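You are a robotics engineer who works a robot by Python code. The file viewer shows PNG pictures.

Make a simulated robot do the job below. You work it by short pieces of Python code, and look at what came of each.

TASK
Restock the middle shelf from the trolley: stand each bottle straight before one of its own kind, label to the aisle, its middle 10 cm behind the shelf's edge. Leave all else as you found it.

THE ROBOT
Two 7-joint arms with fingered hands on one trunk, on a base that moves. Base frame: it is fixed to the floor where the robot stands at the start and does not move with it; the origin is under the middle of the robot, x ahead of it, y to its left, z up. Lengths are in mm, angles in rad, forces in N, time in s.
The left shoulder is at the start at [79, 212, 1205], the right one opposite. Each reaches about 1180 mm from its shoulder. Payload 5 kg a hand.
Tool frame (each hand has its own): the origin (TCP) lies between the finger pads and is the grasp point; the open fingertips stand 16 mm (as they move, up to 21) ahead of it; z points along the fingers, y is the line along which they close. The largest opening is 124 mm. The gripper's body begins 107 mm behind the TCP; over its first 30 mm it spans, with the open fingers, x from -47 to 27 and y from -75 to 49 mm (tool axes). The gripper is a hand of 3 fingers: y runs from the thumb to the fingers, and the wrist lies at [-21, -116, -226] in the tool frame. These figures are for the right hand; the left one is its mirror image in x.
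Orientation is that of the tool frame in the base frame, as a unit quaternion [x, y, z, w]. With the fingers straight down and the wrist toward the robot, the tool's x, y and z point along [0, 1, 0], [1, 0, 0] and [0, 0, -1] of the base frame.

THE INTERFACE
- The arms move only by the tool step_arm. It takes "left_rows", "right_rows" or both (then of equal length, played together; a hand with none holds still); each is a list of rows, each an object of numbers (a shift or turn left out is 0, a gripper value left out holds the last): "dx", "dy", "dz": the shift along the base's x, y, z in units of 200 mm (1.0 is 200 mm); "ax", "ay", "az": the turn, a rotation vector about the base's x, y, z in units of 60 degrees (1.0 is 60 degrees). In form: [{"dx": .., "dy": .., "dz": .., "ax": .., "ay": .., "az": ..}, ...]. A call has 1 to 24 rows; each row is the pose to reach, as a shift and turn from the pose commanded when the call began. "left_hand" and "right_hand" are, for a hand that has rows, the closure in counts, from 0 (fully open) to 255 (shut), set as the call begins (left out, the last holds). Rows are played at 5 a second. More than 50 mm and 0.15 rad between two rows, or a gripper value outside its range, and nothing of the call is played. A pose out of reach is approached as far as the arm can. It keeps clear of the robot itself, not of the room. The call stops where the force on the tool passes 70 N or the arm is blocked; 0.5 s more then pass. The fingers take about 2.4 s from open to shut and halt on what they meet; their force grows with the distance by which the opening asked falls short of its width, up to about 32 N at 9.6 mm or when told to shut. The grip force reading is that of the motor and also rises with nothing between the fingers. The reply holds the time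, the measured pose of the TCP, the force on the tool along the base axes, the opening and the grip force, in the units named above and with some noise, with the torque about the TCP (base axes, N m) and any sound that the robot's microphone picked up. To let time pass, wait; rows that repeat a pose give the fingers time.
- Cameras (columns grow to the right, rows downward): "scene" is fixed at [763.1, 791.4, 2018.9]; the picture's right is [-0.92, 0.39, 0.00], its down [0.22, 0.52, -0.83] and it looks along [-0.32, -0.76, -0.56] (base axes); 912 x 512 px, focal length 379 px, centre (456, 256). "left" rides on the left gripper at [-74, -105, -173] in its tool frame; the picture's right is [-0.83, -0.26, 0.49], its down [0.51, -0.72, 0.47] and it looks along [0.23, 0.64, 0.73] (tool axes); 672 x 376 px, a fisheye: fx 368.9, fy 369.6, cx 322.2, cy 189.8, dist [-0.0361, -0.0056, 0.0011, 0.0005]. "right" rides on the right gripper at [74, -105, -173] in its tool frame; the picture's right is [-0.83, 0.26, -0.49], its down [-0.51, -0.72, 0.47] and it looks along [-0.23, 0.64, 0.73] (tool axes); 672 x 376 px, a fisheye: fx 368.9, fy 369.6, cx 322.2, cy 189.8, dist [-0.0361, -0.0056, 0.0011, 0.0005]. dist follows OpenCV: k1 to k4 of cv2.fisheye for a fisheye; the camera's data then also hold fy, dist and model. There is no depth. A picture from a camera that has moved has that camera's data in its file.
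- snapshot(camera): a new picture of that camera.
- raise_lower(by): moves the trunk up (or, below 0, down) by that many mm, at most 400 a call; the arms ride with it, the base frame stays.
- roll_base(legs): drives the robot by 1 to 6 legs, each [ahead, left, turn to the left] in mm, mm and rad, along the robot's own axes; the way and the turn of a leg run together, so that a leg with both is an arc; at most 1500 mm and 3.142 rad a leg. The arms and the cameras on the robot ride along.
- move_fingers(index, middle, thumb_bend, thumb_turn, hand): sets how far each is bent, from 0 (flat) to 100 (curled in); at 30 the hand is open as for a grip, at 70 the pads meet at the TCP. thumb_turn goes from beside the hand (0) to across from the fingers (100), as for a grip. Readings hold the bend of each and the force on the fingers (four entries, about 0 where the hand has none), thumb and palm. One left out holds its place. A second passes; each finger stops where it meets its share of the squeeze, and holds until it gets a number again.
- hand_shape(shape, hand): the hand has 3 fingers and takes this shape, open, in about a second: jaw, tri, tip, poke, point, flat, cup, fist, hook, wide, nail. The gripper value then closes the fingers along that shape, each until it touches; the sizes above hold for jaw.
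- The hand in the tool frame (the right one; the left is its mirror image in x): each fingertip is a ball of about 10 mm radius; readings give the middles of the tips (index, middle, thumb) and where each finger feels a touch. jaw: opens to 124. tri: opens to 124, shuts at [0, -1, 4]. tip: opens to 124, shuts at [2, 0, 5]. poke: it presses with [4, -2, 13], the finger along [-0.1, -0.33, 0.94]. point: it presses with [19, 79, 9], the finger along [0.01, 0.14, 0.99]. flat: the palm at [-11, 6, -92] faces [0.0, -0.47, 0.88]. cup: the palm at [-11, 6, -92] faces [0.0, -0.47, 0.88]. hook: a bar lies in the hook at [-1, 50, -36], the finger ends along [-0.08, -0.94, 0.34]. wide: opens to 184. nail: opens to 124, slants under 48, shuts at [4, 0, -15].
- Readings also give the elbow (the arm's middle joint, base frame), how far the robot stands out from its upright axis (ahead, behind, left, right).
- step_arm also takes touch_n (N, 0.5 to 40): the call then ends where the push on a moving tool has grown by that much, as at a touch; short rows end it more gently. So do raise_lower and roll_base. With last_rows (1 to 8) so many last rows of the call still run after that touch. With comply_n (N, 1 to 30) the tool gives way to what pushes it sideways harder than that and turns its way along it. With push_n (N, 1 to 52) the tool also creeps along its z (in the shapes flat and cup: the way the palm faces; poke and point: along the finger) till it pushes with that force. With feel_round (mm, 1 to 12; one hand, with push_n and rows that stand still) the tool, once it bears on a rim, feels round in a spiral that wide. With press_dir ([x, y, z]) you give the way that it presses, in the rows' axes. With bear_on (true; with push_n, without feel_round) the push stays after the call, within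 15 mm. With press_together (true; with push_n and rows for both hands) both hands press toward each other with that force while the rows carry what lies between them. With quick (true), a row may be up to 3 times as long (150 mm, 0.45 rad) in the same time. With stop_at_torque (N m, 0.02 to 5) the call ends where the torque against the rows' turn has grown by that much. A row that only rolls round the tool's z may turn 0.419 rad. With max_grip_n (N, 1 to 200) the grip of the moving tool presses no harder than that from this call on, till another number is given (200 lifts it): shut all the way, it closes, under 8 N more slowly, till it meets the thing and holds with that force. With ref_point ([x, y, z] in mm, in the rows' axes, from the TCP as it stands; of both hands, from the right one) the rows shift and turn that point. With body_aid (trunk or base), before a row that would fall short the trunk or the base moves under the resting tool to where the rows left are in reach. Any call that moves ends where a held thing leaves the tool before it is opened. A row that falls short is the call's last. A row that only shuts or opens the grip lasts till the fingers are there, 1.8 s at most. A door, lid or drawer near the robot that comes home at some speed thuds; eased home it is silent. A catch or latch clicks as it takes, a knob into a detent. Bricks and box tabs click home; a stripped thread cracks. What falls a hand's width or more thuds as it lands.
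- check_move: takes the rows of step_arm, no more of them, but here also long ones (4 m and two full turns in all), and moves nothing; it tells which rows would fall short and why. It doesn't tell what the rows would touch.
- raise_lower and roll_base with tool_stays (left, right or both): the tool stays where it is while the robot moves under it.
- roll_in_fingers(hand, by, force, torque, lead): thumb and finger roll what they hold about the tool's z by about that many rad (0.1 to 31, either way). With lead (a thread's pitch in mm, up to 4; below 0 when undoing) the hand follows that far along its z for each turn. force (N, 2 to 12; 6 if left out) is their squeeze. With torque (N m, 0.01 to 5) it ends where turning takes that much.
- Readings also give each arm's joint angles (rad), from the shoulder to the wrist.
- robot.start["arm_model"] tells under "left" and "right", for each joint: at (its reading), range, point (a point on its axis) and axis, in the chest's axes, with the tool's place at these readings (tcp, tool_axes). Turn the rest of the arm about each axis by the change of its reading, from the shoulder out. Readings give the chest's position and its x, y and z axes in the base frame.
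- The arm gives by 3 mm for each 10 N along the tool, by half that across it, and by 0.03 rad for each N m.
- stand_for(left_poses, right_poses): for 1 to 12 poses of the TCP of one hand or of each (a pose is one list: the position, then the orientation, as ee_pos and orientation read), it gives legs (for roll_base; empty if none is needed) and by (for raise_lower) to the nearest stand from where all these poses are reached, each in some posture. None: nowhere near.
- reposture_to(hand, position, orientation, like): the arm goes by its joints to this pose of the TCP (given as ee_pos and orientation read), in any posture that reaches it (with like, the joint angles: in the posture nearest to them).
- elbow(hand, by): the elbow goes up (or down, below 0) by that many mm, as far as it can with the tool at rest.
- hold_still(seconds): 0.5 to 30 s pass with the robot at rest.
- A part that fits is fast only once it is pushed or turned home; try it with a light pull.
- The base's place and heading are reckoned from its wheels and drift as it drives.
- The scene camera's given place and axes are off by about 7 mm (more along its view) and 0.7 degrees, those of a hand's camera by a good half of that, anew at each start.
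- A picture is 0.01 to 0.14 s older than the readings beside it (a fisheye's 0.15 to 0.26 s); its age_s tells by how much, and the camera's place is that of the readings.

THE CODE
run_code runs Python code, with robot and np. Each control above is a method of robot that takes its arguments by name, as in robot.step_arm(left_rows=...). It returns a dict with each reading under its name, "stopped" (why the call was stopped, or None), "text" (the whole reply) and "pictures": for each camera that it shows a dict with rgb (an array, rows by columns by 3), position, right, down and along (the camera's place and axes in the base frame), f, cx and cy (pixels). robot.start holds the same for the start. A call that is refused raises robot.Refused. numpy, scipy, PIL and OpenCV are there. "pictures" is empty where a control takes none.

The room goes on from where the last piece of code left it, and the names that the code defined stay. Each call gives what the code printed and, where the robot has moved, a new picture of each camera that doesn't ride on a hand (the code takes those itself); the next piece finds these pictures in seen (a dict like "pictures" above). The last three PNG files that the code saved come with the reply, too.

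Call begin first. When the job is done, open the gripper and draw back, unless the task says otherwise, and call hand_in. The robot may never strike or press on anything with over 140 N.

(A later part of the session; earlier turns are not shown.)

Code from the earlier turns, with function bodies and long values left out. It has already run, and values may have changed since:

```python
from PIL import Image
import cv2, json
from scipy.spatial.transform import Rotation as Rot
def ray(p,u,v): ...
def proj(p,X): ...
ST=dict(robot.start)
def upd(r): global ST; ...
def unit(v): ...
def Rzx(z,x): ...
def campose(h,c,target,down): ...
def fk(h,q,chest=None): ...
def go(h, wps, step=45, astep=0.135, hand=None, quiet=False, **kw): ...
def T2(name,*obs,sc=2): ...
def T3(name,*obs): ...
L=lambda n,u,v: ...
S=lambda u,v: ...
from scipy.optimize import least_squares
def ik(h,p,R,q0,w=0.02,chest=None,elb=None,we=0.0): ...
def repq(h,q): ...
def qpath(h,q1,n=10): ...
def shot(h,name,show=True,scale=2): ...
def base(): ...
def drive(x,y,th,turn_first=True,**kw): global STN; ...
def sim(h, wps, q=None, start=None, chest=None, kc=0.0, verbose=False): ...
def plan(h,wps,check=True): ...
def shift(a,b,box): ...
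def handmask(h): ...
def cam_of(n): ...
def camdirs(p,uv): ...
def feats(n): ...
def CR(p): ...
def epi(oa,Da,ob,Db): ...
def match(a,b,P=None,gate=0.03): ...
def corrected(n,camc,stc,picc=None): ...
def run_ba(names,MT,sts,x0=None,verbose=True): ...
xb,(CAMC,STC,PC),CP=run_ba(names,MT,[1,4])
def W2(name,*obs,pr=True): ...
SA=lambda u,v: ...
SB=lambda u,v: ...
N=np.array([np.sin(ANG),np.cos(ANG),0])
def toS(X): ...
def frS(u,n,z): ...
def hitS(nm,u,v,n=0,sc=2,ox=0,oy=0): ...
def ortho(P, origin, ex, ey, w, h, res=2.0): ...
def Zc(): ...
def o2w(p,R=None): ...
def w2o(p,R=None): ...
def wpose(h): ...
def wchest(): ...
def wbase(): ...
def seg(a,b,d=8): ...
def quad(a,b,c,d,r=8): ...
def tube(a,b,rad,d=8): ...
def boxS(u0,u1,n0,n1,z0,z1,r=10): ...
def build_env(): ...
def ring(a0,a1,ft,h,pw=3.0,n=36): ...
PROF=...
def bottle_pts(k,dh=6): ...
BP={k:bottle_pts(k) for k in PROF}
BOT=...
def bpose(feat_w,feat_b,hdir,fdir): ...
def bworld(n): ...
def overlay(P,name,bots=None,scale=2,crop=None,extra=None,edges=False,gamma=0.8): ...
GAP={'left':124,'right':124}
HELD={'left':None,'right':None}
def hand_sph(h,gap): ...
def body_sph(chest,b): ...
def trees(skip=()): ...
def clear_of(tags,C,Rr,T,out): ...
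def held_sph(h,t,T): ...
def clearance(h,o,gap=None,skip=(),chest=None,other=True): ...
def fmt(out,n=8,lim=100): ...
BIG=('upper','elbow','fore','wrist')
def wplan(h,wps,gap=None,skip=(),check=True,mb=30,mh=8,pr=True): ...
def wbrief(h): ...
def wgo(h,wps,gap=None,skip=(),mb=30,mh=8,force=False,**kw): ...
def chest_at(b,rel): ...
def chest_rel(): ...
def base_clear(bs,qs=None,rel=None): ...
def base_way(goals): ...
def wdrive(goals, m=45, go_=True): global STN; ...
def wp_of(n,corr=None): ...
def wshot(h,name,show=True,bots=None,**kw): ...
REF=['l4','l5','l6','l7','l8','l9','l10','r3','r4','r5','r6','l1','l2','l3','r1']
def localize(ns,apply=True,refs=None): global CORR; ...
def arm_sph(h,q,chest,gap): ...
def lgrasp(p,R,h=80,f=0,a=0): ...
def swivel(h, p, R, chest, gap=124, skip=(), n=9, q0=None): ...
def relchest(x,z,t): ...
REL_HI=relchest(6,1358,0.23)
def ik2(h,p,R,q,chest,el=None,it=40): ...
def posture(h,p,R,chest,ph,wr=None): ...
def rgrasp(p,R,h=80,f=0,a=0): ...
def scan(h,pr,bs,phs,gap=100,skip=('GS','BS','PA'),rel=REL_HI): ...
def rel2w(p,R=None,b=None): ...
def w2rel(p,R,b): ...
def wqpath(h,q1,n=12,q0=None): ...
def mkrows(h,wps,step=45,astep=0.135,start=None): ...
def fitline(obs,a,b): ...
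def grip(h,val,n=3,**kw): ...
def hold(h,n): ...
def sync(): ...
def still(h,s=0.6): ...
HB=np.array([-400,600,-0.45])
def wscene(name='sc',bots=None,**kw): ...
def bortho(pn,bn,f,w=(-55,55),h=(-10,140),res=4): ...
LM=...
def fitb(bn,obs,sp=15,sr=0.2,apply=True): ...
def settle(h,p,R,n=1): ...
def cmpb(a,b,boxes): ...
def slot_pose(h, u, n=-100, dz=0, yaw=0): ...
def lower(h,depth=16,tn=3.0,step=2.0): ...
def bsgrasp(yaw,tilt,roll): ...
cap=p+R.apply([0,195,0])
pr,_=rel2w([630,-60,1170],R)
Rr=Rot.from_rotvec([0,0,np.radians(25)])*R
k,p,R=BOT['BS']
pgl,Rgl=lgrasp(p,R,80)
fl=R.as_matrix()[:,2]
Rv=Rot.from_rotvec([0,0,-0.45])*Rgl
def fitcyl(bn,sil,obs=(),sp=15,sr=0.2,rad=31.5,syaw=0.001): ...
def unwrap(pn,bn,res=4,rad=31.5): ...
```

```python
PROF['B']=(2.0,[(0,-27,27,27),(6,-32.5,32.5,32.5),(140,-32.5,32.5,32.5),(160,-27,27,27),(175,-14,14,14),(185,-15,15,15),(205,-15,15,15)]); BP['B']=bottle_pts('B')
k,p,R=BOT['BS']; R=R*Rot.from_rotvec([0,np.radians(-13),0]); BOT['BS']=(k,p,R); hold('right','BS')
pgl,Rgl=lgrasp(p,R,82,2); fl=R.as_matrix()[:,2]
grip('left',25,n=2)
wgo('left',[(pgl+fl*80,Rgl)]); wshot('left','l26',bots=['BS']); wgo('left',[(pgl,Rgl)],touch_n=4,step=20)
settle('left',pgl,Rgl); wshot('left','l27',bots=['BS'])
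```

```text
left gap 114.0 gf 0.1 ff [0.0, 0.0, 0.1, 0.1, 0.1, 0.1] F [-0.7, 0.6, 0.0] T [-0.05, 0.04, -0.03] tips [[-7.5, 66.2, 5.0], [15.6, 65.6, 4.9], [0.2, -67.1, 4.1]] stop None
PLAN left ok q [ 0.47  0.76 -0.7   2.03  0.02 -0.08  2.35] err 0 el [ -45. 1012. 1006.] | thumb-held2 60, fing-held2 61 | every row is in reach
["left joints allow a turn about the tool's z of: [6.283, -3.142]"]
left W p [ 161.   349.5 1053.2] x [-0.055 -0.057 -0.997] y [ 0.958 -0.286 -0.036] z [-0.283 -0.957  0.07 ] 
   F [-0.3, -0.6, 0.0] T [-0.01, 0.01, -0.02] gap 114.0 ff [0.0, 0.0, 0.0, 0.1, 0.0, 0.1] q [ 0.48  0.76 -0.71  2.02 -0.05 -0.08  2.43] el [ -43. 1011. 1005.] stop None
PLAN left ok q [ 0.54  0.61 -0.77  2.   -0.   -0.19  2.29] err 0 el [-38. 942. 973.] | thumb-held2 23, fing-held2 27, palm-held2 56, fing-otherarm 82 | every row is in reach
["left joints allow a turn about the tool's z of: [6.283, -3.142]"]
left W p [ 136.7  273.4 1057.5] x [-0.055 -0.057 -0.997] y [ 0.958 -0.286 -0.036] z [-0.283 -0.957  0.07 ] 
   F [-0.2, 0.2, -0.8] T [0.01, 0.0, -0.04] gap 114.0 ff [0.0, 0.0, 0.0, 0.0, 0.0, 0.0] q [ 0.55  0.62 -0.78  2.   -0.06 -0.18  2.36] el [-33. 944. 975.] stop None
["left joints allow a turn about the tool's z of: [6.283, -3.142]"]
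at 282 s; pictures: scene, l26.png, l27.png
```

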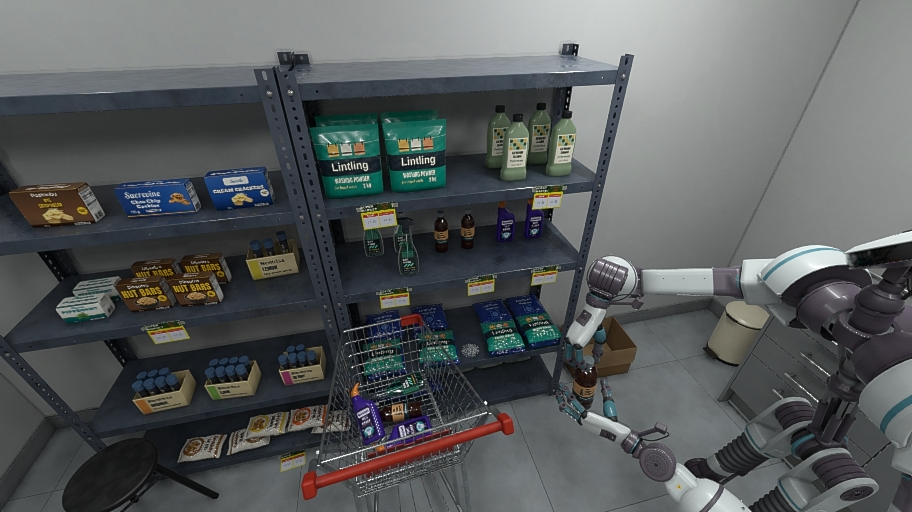

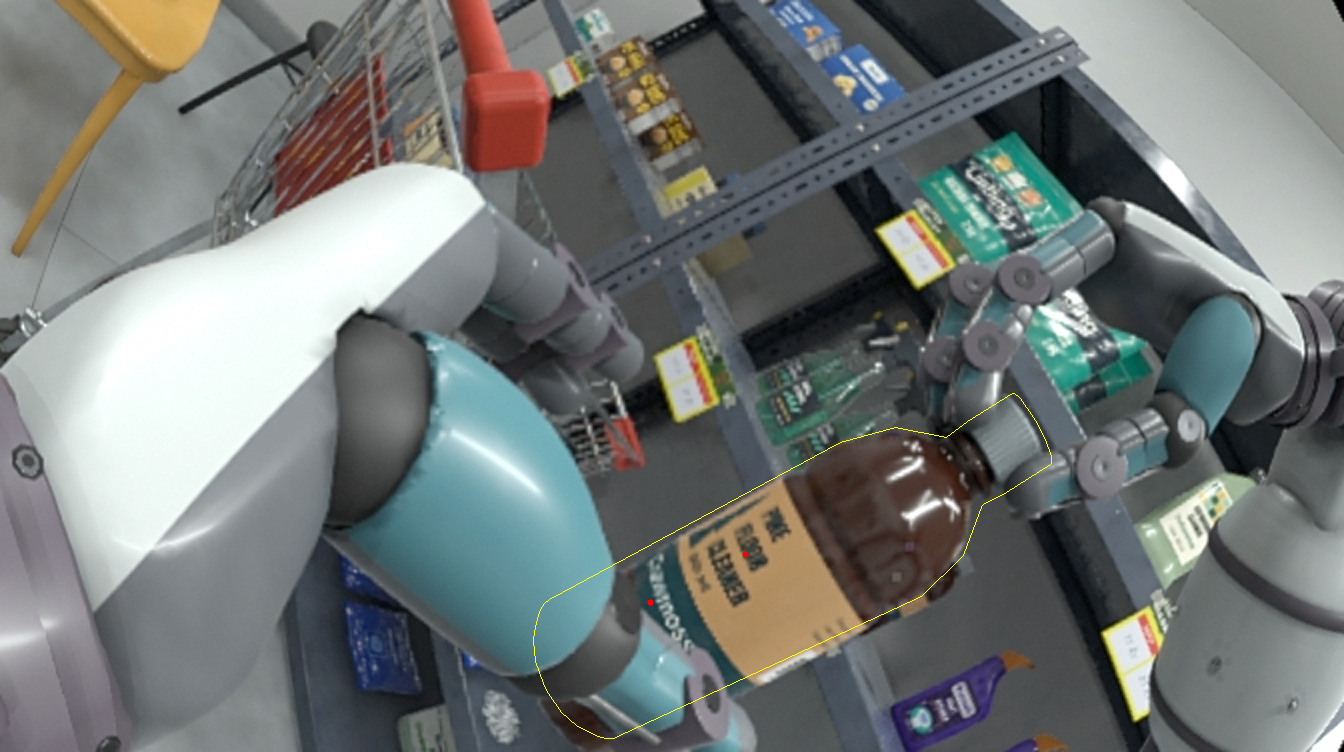

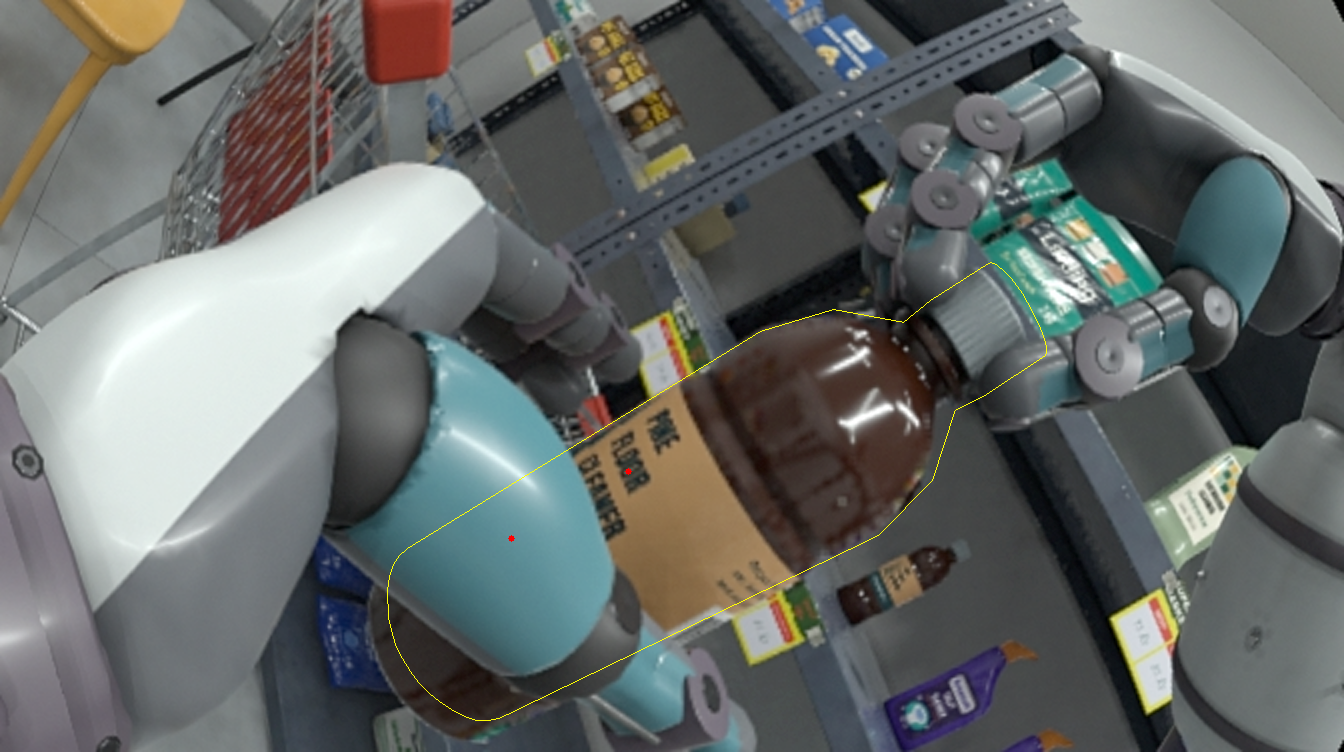

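```python
grip('left',255,n=8); still('left'); still('right')
assert 50<ST['left_finger_gap']<70 and ST['left_finger forces'][4]>12
hold('left','BS'); HELD['right']=None
grip('right',100,n=5); still('left')
p,R=wpose('right')
wgo('right',[(p+[0,0,70],R),(p+[-40,-80,100],R)],step=25); still('left'); sync(); wshot('left','l28',bots=['BS']); wshot('right','r20',bots=['BS']);
```

```text
left gap 50.8 gf 32.3 ff [21.4, 11.7, 0.1, 0.0, 31.9, 0.0] F [0.6, -1.2, 0.4] T [0.12, 0.09, -0.02] tips [[-9.0, 33.4, 4.8], [15.9, 30.8, 4.8], [0.1, -43.6, 4.1]] stop None
left mean F [1.3, -1.1, 1.3] T [0.09, 0.07, 0.02] gap 50.8 ff [21.4, 11.7, 0.0, 0.0, 31.9, 0.1]
right mean F [-0.5, 1.0, -3.1] T [0.04, -0.05, -0.03] gap 20.3 ff [19.4, 15.9, 0.0, 0.0, 28.3, 0.0]
right gap 74.0 gf 0.0 ff [0.0, 0.0, 0.0, 0.0, 0.1, 0.1] F [-0.5, 0.1, 0.9] T [-0.01, 0.01, 0.0] tips [[8.1, 46.3, 5.5], [-14.1, 47.7, 5.1], [0.2, -47.9, 2.8]] stop None
left mean F [-0.2, -0.1, 0.8] T [-0.03, 0.0, 0.02] gap 50.4 ff [20.8, 11.4, 0.0, 0.0, 32.0, 0.1]
PLAN right ok q [ 1.44  0.76 -0.74  1.89  1.43 -1.72  0.59] err 0 el [-286.  -33. 1250.] | fing-held2 22, thumb-held2 27, fing-otherarm 90, palm-held2 94 | every row is in reach
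["right joints allow a turn about the tool's z of: [2.967, -2.967]"]
right W p [ 103.5  199.4 1270.5] x [0.013 0.977 0.214] y [ 0.976  0.034 -0.213] z [-0.216  0.212 -0.953] 
   F [0.2, 0.2, -0.3] T [-0.05, 0.0, -0.01] gap 74.0 ff [0.0, 0.0, 0.0, 0.0, 0.0, 0.0] q [ 1.42  0.74 -0.7   1.9   1.41 -1.75  0.59] el [-280.  -30. 1240.] stop None
left mean F [0.6, 0.5, -0.2] T [0.01, -0.01, 0.0] gap 50.3 ff [20.7, 11.6, 0.1, 0.1, 32.1, 0.1]
at 295 s; pictures: scene, l28.png, r20.png
```

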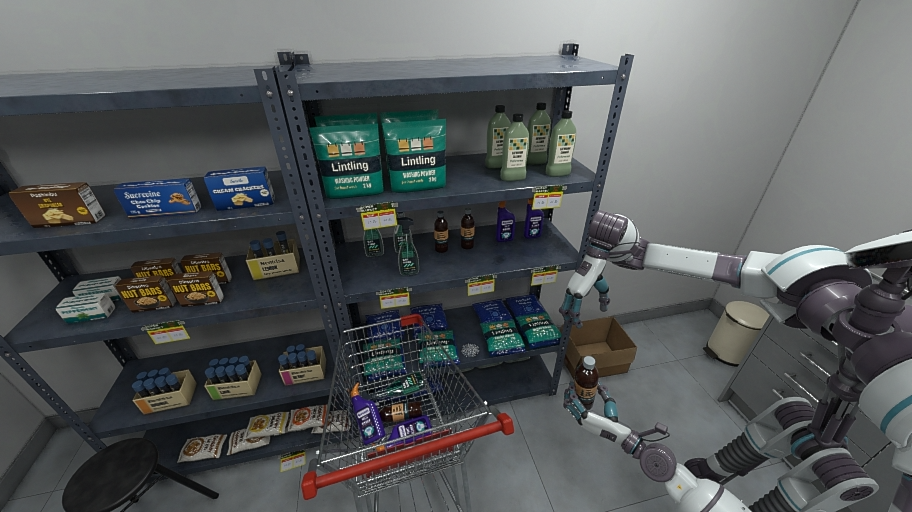

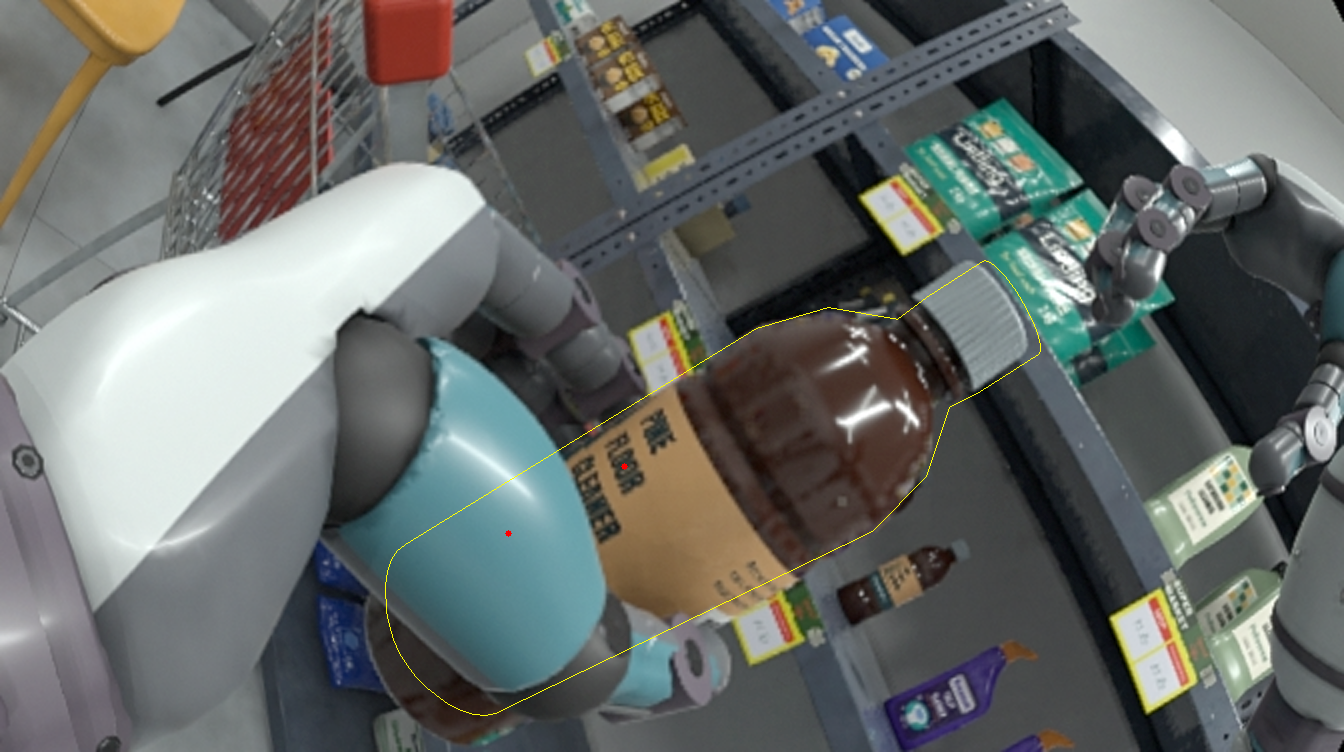

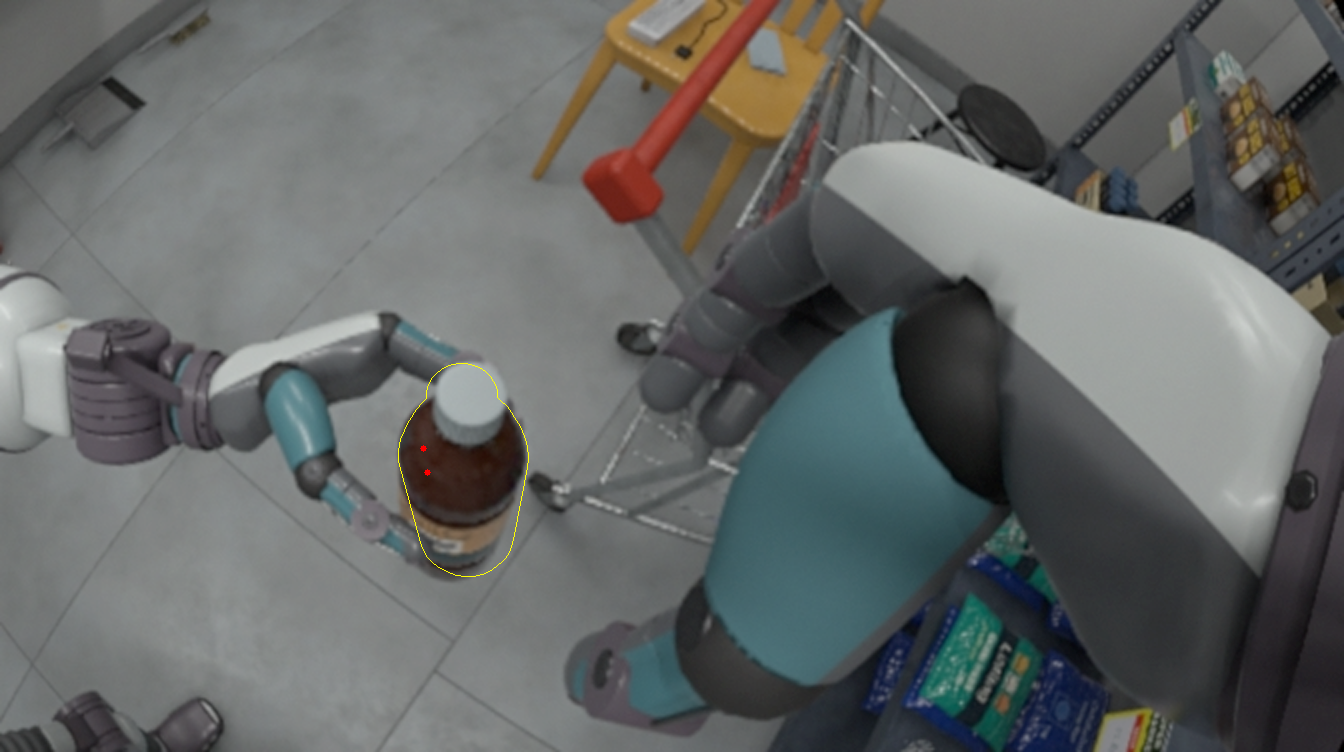

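```python
overlay(CP['r20'],'z1',[],scale=5,crop=(180,170,290,300)); overlay(CP['l28'],'z2',[],scale=3,crop=(170,120,540,376));
```

```text
at 295 s; pictures: z1.png, z2.png
```

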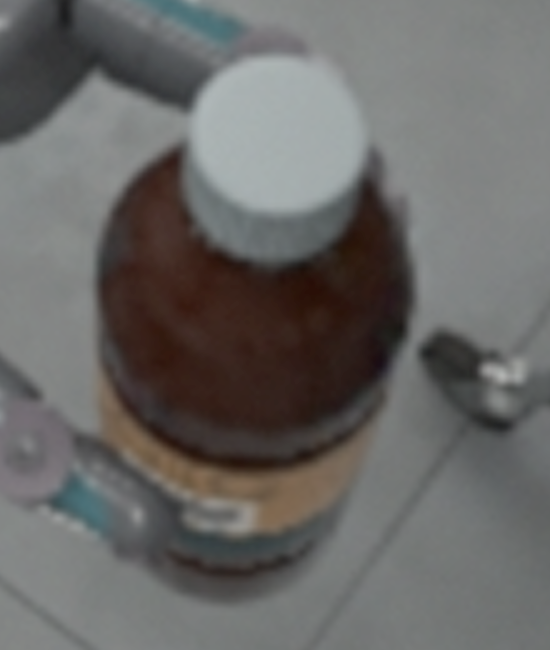

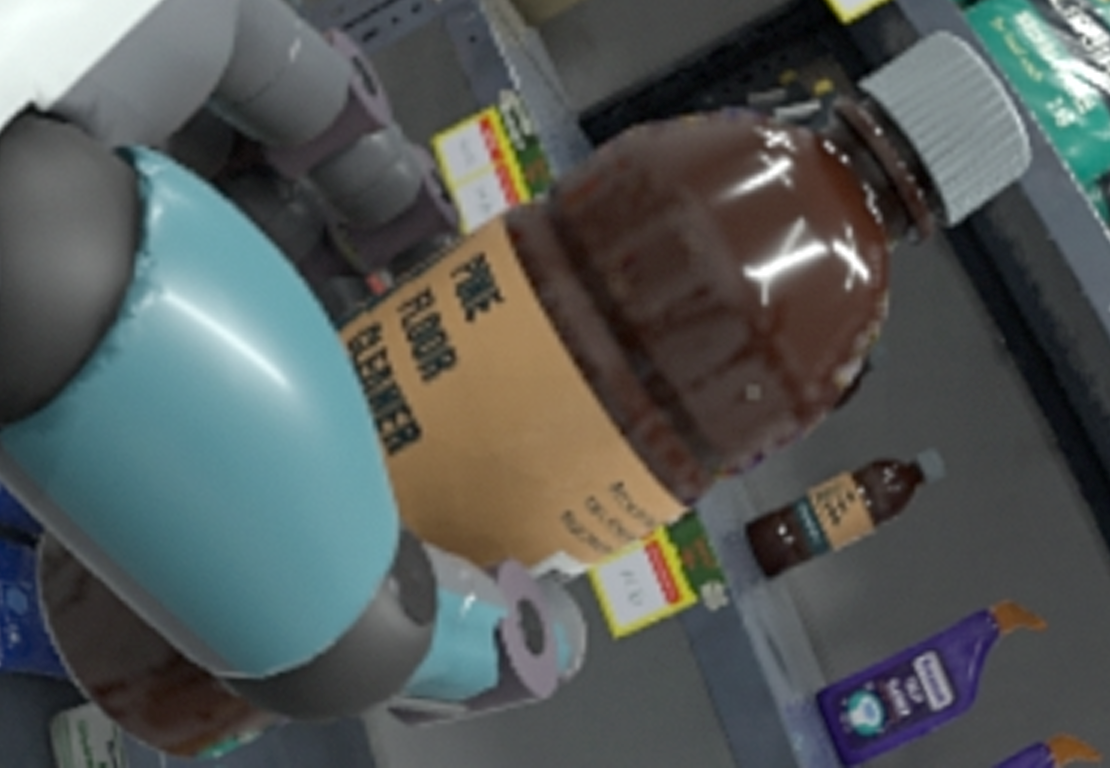

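```python
def fits(bn,sil,obs=(),sp=10,sr=0.15,syaw=None):
    k,p0,R0=BOT[bn]; c=np.array([0,100,0.]); pw,pr=PROF[k]; rings=[ring(r[1],r[2],r[3],r[0],pw,72) for r in pr]
    syaw=syaw or (sr if k!='B' else 0.001)
    def PR(x): R=R0*Rot.from_rotvec(x[3:]/100); return p0+R0.apply(c+x[:3])-R.apply(c),R
    def uvof(t,i):
        sc,ox,oy=t[i+2:] if len(t)>i+2 else (2,0,0); return (t[i]+.5)/sc-.5+ox,(t[i+1]+.5)/sc-.5+oy
    def f(x):
        p,R=PR(x); r=[]; H={}
        for t in sil:
            if t[0] not in H:
                rs=[proj(CP[t[0]],R.apply(q)+p).astype(np.float32) for q in rings]; H[t[0]]=[cv2.convexHull(np.r_[a,b]) for a,b in zip(rs[:-1],rs[1:])]
            r.append(max(cv2.pointPolygonTest(h_,tuple(map(float,uvof(t,1))),True) for h_ in H[t[0]]))
        for t in obs:
            X=LM[k][t[1]] if isinstance(t[1],str) else t[1]; r+=list(proj(CP[t[0]],p+R.apply(X))-uvof(t,2))
        return np.r_[r,x[:3]/sp,x[3:]/100/[sr,syaw,sr]]
    x=np.zeros(6)
    for i in range(10):
        r=f(x); J=np.stack([(f(x+e*0.2)-f(x-e*0.2))/0.4 for e in np.eye(6)],1); x=x-0.8*np.linalg.lstsq(J,r,rcond=None)[0]
    sd=np.sqrt(np.diag(np.linalg.inv(J.T@J)))
    print('fit',bn,'shift',x[:3].round(1),'rot deg',np.degrees(x[3:]/100).round(1),'sd',sd[:3].round(1),np.degrees(sd[3:]/100).round(1),'res',f(x)[:-6].round(1))
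    p,R=PR(x); BOT[bn]=(k,p,R); print('   base',p.round(1),'up',R.as_matrix()[:,1].round(3),'label',R.as_matrix()[:,2].round(3))
A=lambda u,v:('r20',u,v,5,180,170); B=lambda u,v:('l28',u,v,3,170,120)
fits('BS',[A(98,290),A(412,290),A(100,410),A(378,430),A(330,535),A(235,603),B(505,215),B(685,514),B(400,280),B(600,562),B(42,580),B(110,715),B(195,755),B(900,52),B(990,196)],
  [('r20','captop',279,132,5,180,170),('l28','cap',945,128,3,170,120)])
hold('left','BS'); print(HELD['left'][1],HELD['left'][2].as_matrix())
overlay(CP['l28'],'l28',['BS']); Image.fromarray(unwrap('l28','BS',rad=32.5)).save('u.png')
```

```text
fit BS shift [ 4.5 -2.4  2.4] rot deg [-2.4  0.   4.7] sd [0.3 0.5 0.3] [0.3 0.1 0.2] res [ 1.7 -0.3  1.2 -1.1  0.3  1.1  0.5 -2.7 -0.8 -3.1 -1.9 -0.2  1.8 -2.5 -0.6  0.2  1.  -0.4  0.2]
   base [123.1 277.2 975. ] up [ 0.115 -0.007  0.993] label [ 0.286  0.958 -0.026]
[ 84.202 -14.221  -3.264] [[-0.085 -0.996 -0.034]
 [-0.996  0.085  0.002]
 [ 0.001  0.035 -0.999]]
at 295 s; pictures: l28.png, u.png
```

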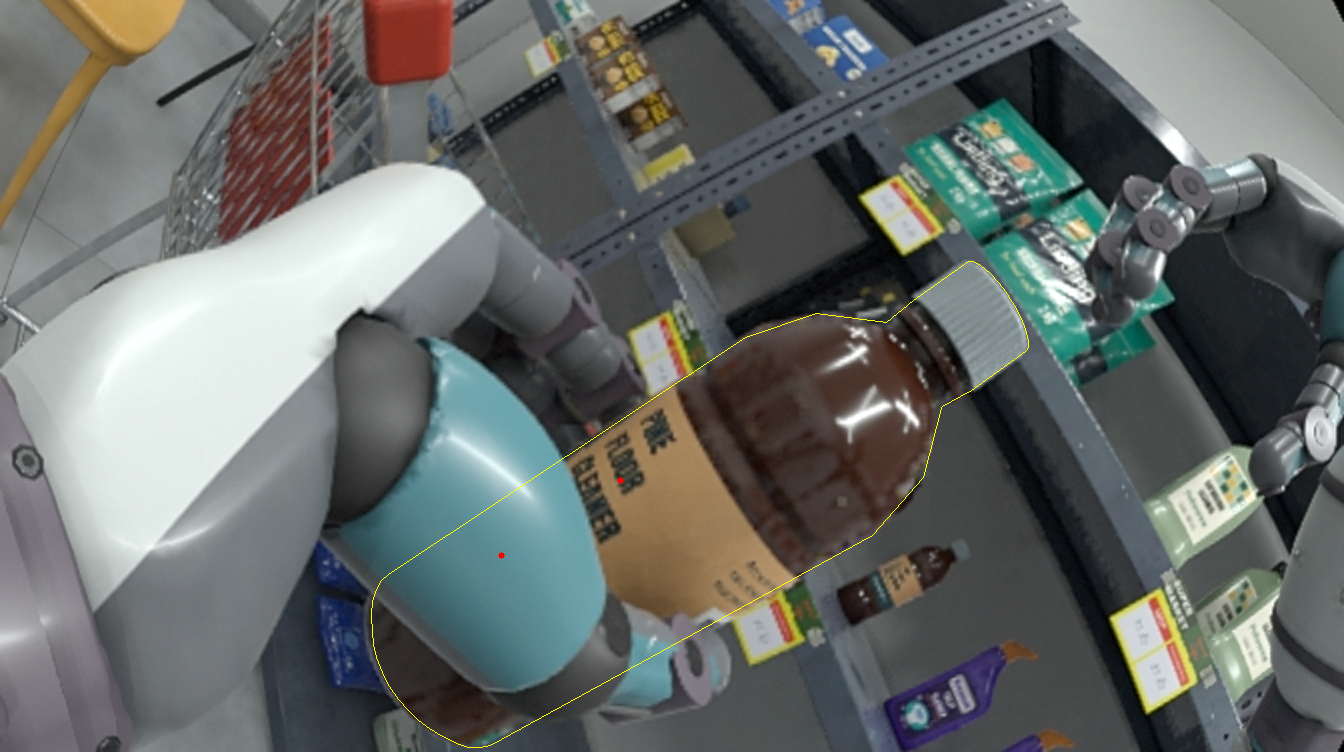

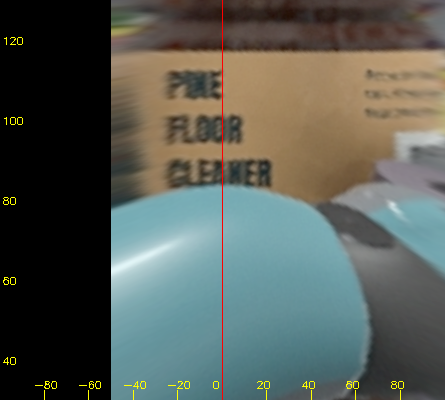

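```python
GAP['left']=60; sync()
p,R=wpose('left'); nme,pp,Rr=HELD['left']
Rup=Rot.from_rotvec([0,0,wbase()[2]+0.6])*slot_pose('left',0)[1]
pl2,_=rel2w([720,130,1120],R); wgo('left',[(pl2,Rup)],step=30); sync()
QV=[0.85,0.75,-0.2,2.15,1.0,-0.6,-0.3]; QTR=[0.05,0.22,-0.12,2.4,0.2,1.0,-0.3]
wgo('right',wqpath('right',QV,5)+wqpath('right',QTR,8,QV),mb=60,mh=60)
for b in [(-350,300,-0.85),(-420,280,-0.7)]:
    print(b,fmt({k:v for k,v in base_clear([b]).items() if k[0][0] in 'Rb'},4,140))
    for nm,pr in (('place',slot_pose('left',215.6)),('entry',slot_pose('left',215.6,120,25))):
        ch=chest_at(b,REL_HI)
        for ph in(0.2,0.7):
            for q in posture('left',*pr,ch,ph,[(0,-0.6,1.6)]):
                c=clearance('left',[(q,)],80,(),ch,False); print('  ',nm,ph,q.round(1).tolist(),fk('left',q,ch)[0][3].round(),fmt({k:v for k,v in c.items() if k[0] in BIG},3,140))
```

```text
PLAN left ok q [ 0.48  0.73 -0.46  1.97  0.09 -0.19  2.2 ] err 0 el [ -38. 1002. 1006.] | held-otherarm 89 | every row is in reach
["left joints allow a turn about the tool's z of: [6.283, -3.142]"]
left W p [ 307.7  405.6 1122.7] x [ 0.088 -0.036 -0.995] y [ 0.996 -0.01   0.088] z [-0.013 -0.999  0.035] 
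   F [-0.2, -0.1, -5.3] T [0.03, -0.04, -0.01] gap 50.4 ff [20.3, 11.6, 0.1, 0.0, 32.0, 0.0] q [ 0.52  0.76 -0.5   1.97 -0.09 -0.19  2.41] el [ -27. 1009. 1017.] stop None
PLAN right ok q [ 0.06  0.27 -0.15  2.4   0.25  1.01 -0.37] err 0 el [-559.  305.  892.] |  | every row is in reach
["right joints allow a turn about the tool's z of: [1.396, -0.698]"]
right W p [-136.1  270.7 1362.6] x [ 0.457  0.889 -0.019] y [-0.731  0.387  0.562] z [ 0.507 -0.243  0.827] 
   F [-1.3, 0.3, -0.4] T [-0.04, -0.03, -0.01] gap 74.0 ff [0.0, 0.0, 0.0, 0.0, 0.0, 0.0] q [ 0.08  0.38 -0.2   2.4   0.35  1.04 -0.49] el [-570.  259.  902.] stop None
(-350, 300, -0.85) 
   place 0.2 [0.8, -0.1, -0.5, 1.3, -0.8, -0.3, 2.4] [-32. 167. 972.] wrist-mid 69, wrist-tags 81, fore-mid 85
   place 0.7 [1.0, 0.1, -0.9, 1.3, -0.8, -0.6, 2.9] [  79.  185. 1021.] wrist-mid 74, wrist-tags 83, fore-mid 85
   entry 0.2 [0.5, 0.1, -0.3, 1.9, -0.1, -0.4, 1.8] [-43. 337. 900.] 
   entry 0.7 [0.7, 0.5, -0.7, 1.9, -0.5, -0.6, 2.6] [108. 388. 967.] 
(-420, 280, -0.7) Rwrist-posts 138
   place 0.2 [0.9, -0.2, -0.5, 1.1, -0.6, -0.2, 2.3] [ -85.  155. 1000.] wrist-mid 68, wrist-tags 82, fore-mid 85
   place 0.7 [1.0, 0.0, -0.9, 1.1, -0.9, -0.4, 3.0] [  -3.  180. 1034.] wrist-mid 75, wrist-tags 83, fore-mid 85
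   entry 0.2 [0.6, 0.1, -0.3, 1.7, 0.3, -0.4, 1.5] [-97. 319. 916.] 
   entry 0.7 [0.8, 0.4, -0.7, 1.7, -0.4, -0.4, 2.5] [ 35. 386. 980.]
at 305 s; pictures: scene
```

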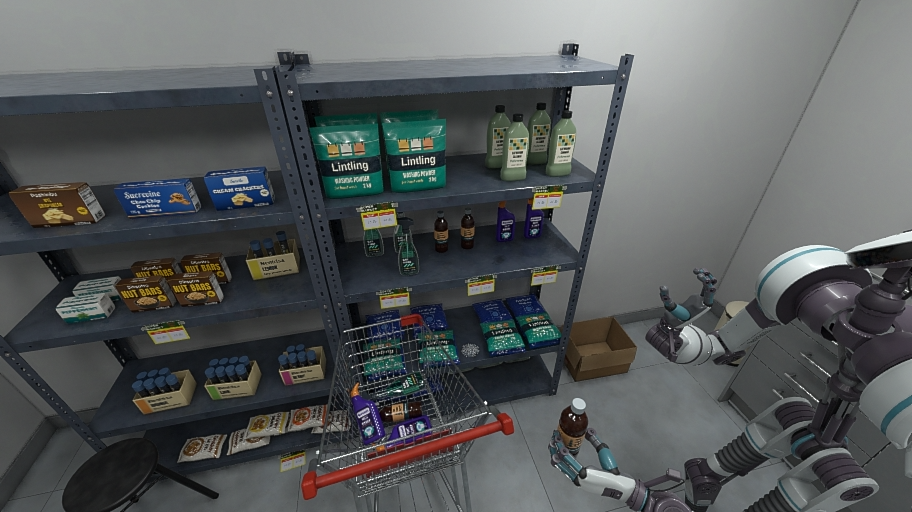

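```python
SB2=np.array([-420,260,-0.7])
p,R=wpose('left'); pl2,_=rel2w([680,-20,1130],R); wgo('left',[(pl2,Rup)],step=30); sync()
wdrive([SB2]); sync(); wshot('left','l29',show=False)
REF3=REF+['l12','l13','l19','l22']
localize(['l29'],refs=REF3); sync()
wgo('left',[slot_pose('left',215.6,110,30)],step=30); sync(); wshot('left','l30',show=False)
localize(['l29','l30'],refs=REF3); sync(); overlay(CP['l30'],'l30',edges=True);
```

```text
PLAN left ok q [ 0.49  0.47 -0.56  2.07 -0.12 -0.42  2.17] err 0 el [-69. 899. 942.] |  | every row is in reach
["left joints allow a turn about the tool's z of: [5.76, -2.094]"]
left W p [ 201.7  289.9 1130.3] x [ 0.085 -0.037 -0.996] y [ 0.996 -0.009  0.085] z [-0.012 -0.999  0.036] 
   F [-0.5, -0.5, -5.0] T [0.03, -0.07, 0.0] gap 50.3 ff [19.4, 12.4, 0.1, 0.1, 31.9, 0.0] q [ 0.52  0.52 -0.62  2.08 -0.23 -0.44  2.32] el [-54. 911. 954.] stop None
DRIVE ok Rwrist-posts 117, Rfore-posts 125, Lfing-handle 136, Rfore-mid 137
base W [-428.049  258.724   -0.705] stopped None []
LOC matches 278 inl 0.75 delta [ 0.9 -1.7 10.8] sd [1.3 1.6 2.1] pic [ 1.5  0.7  0.1  0.  -0.   0.7]
PLAN left ok q [ 0.68  0.32 -0.57  1.76 -0.18 -0.38  2.18] err 0 el [-10. 357. 952.] | held-mid 88, held-tags 91 | every row is in reach
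["left joints allow a turn about the tool's z of: [5.585, -2.618]"]
left W p [ 177.2 -289.6 1125.9] x [ 0.073 -0.051 -0.996] y [ 0.983 -0.163  0.081] z [-0.167 -0.985  0.038] 
   F [0.5, 0.5, -5.1] T [0.02, -0.04, -0.03] gap 50.3 ff [19.5, 11.9, 0.0, 0.0, 31.5, 0.0] q [ 0.7   0.36 -0.62  1.76 -0.26 -0.39  2.31] el [  5. 368. 961.] stop None
LOC matches 590 inl 0.67 delta [-0.4 -1.8  1.7] sd [1.  1.2 1.5] pic [ 1.3  0.9 -1.2 -0.3  0.7  0.7 -4.5  1.2  1.3  0.3 -0.7 -2.9]
at 313 s; pictures: scene, l30.png
```

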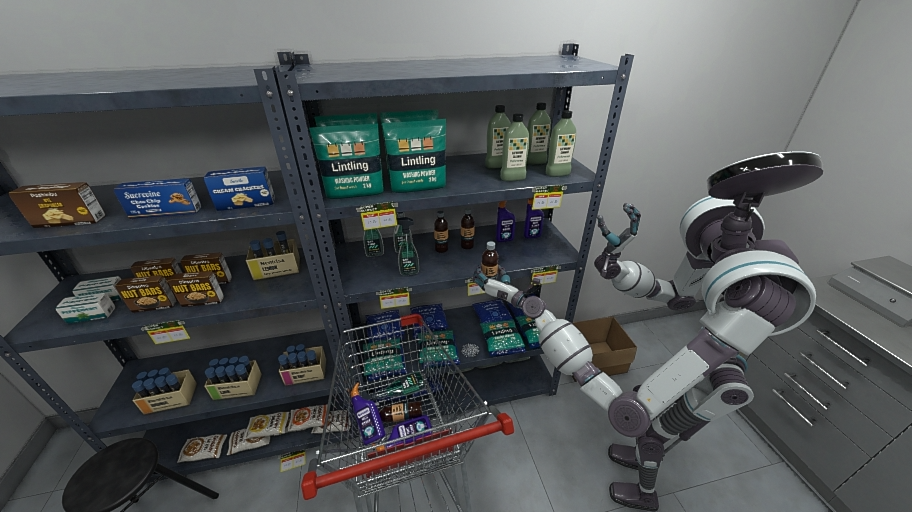

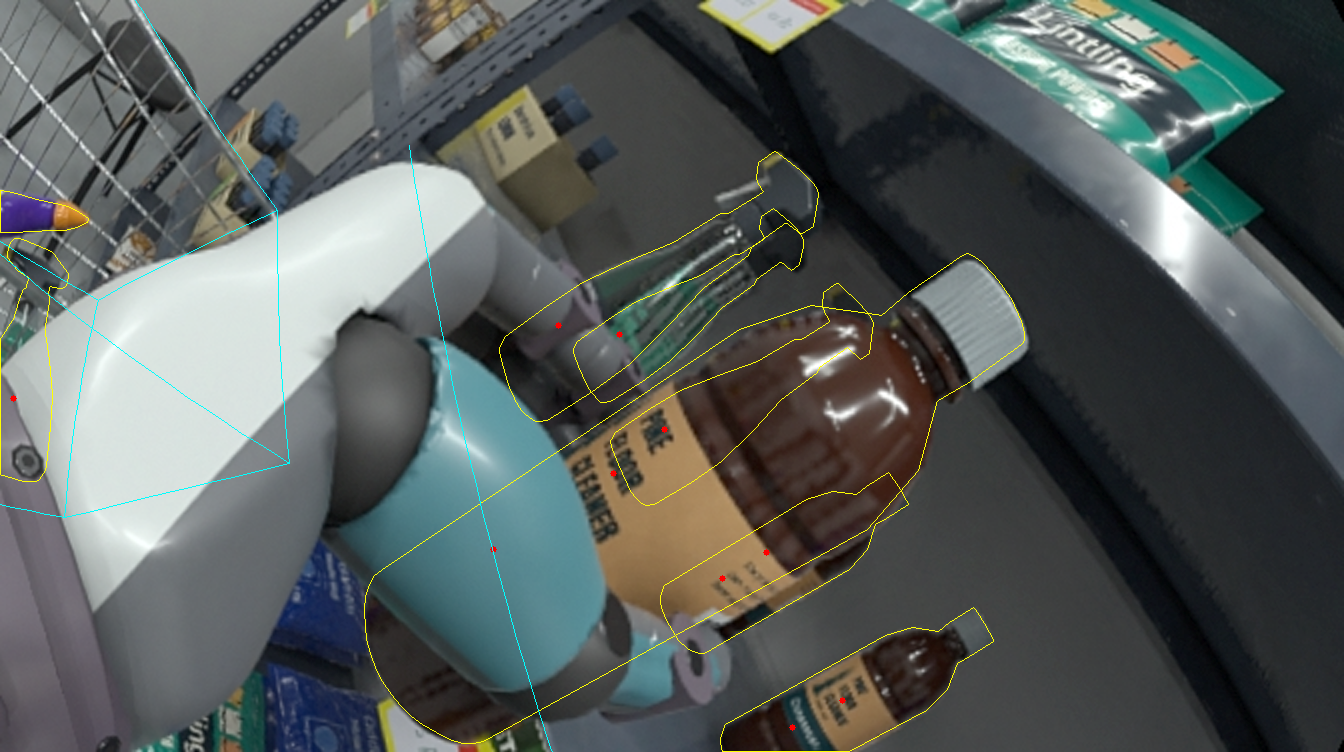

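```python
wgo('left',[slot_pose('left',215.6,-100,14)],step=25,mb=35); sync()
pp,Rp=slot_pose('left',215.6,-100,8); go('left',[w2o(pp,Rp)],quiet=True); sync(); print(toS(BOT['BS'][1]),BOT['BS'][2].as_matrix()[:,1]); still('left')
lower('left',20); wshot('left','l31'); wscene('s5',scale=5,crop=(380,190,550,320));
```

```text
PLAN left ok q [ 0.84 -0.11 -0.51  1.25 -0.41 -0.23  2.12] err 0 el [-85. 151. 986.] | held-mid 15, held-tags 30, palm-mid 54, palm-tags 61, thumb-mid 68, fing-mid 69, wrist-mid 73, thumb-tags 77 | every row is in reach
["left joints allow a turn about the tool's z of: [1.745, -3.142]"]
left W p [ 138.2 -498.3 1108.5] x [ 0.081 -0.044 -0.996] y [ 0.982 -0.166  0.087] z [-0.17  -0.985  0.03 ] 
   F [-0.3, -0.5, -5.4] T [-0.03, 0.01, -0.02] gap 50.4 ff [19.3, 11.6, 0.0, 0.0, 31.0, 0.0] q [ 0.88 -0.06 -0.6   1.25 -0.57 -0.27  2.38] el [-64. 157. 993.] stop None
["left joints allow a turn about the tool's z of: [1.745, -3.142]"]
[ 216.635 -100.895 1017.633] [0.001 0.003 1.   ]
left mean F [0.6, -1.0, -4.6] T [-0.02, -0.03, -0.03] gap 50.4 ff [19.1, 11.6, 0.0, 0.0, 30.9, 0.0]
stop stopped in row 7 (left hand): the force on the tool changed by as much as was asked; the commanded pose now lies on the row's line, as far along as the tool got base [ 217.  -100.2 1010.3] up [0.003 0.002 1.   ]
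left mean F [0.4, 0.0, -3.6] T [0.02, -0.03, 0.02] gap 50.2 ff [19.8, 12.1, 0.0, 0.0, 31.7, 0.1]
[-0.06, 0.1, -2.86]
at 321 s; pictures: scene, l31.png, s5.png
```

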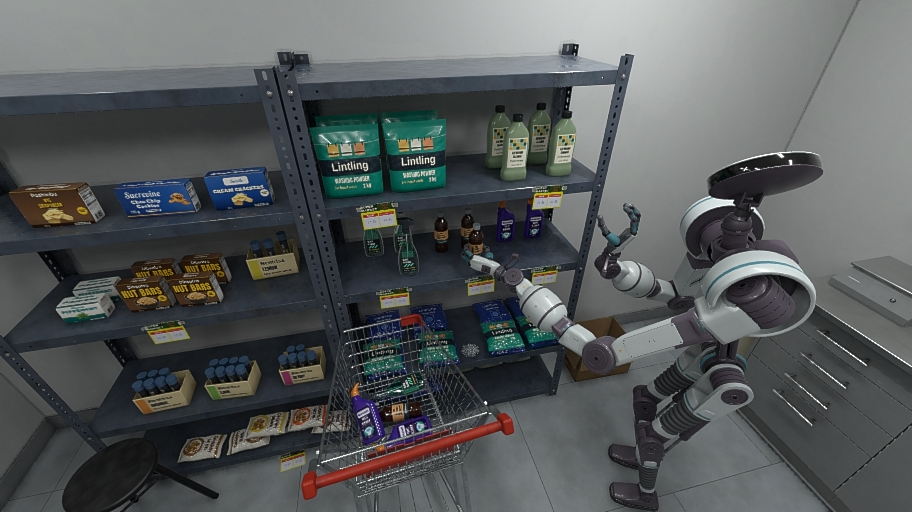

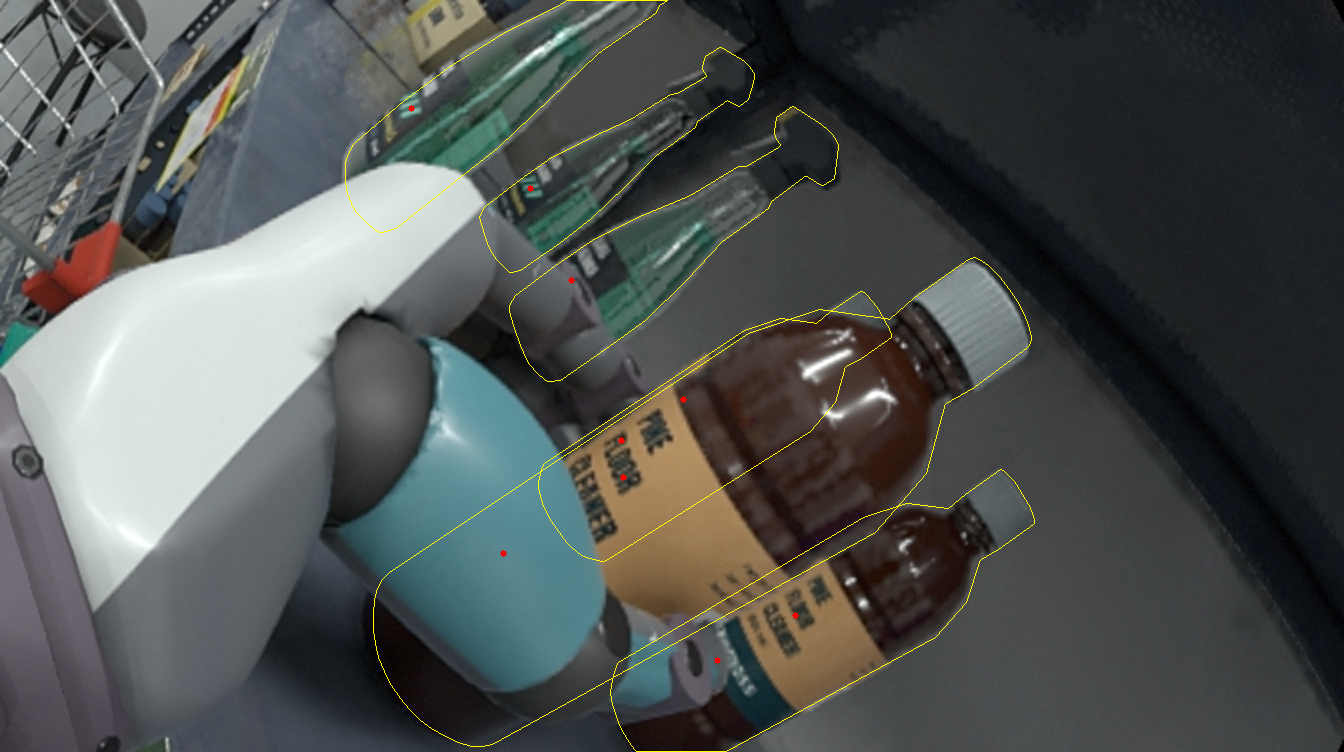

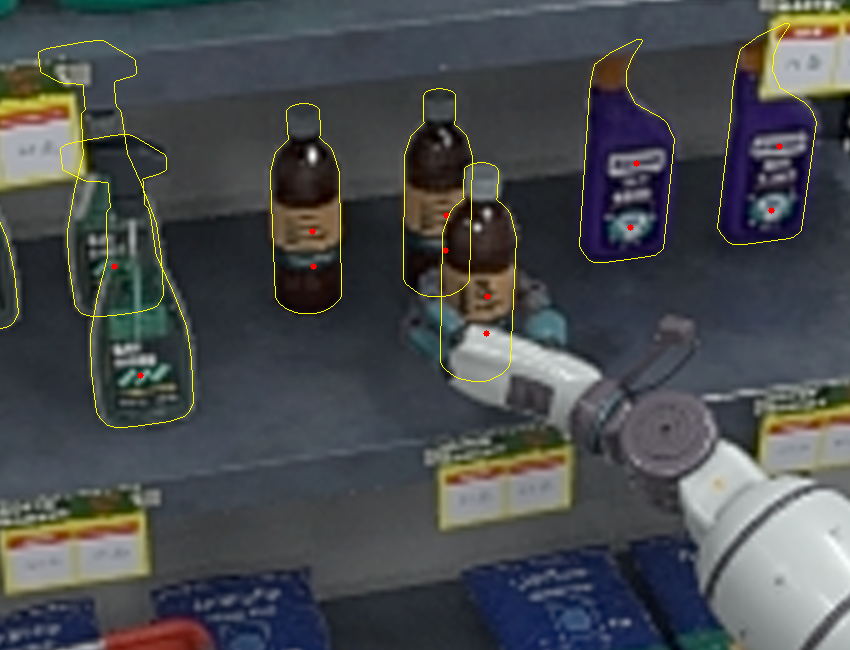

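```python
upd(robot.step_arm(left_rows=[dict(dz=-1.2/200)]*2)); still('left'); sync()
grip('left',115,n=3); HELD['left']=None; grip('left',45,n=3)
p,R=wpose('left')
wgo('left',[(p+N*60+[0,0,3],R),(p+N*190+[0,0,25],R)],step=20,mb=35,touch_n=5); wshot('left','l32')
wscene('s5',scale=5,crop=(380,190,550,320));
```

```text
left mean F [0.1, 0.4, -1.7] T [0.0, -0.06, -0.01] gap 50.2 ff [20.6, 11.8, 0.0, 0.0, 31.4, 0.0]
left gap 68.4 gf 0.2 ff [0.0, 0.0, 0.0, 0.1, 1.7, 0.0] F [-1.9, 0.2, 0.5] T [0.04, 0.0, 0.03] tips [[-8.8, 44.1, 5.2], [15.2, 43.6, 5.1], [-0.1, -44.8, 3.0]] stop None
left gap 102.6 gf 0.1 ff [0.0, 0.1, 0.0, 0.0, 0.0, 0.0] F [0.2, 0.4, 0.2] T [0.03, -0.03, 0.01] tips [[-9.0, 59.4, 5.3], [15.6, 60.2, 5.4], [0.3, -62.3, 4.2]] stop None
PLAN left ok q [ 0.72  0.32 -0.63  1.71 -0.29 -0.38  2.32] err 0 el [ -0. 345. 961.] | thumb-BS 13, fing-BS 29, palm-mid 47, palm-tags 54, fing-mid 55, thumb-mid 57, fing-tags 64, thumb-tags 66 | every row is in reach
["left joints allow a turn about the tool's z of: [5.585, -3.142]"]
left W p [ 174.7 -310.4 1116.5] x [ 0.076 -0.052 -0.996] y [ 0.983 -0.166  0.084] z [-0.17  -0.985  0.038] 
   F [-0.7, 0.4, 0.5] T [-0.03, -0.02, 0.01] gap 102.6 ff [0.1, 0.0, 0.0, 0.0, 0.1, 0.1] q [ 0.78  0.39 -0.74  1.71 -0.45 -0.41  2.57] el [ 32. 357. 982.] stop None
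at 334 s; pictures: scene, l32.png, s5.png
```

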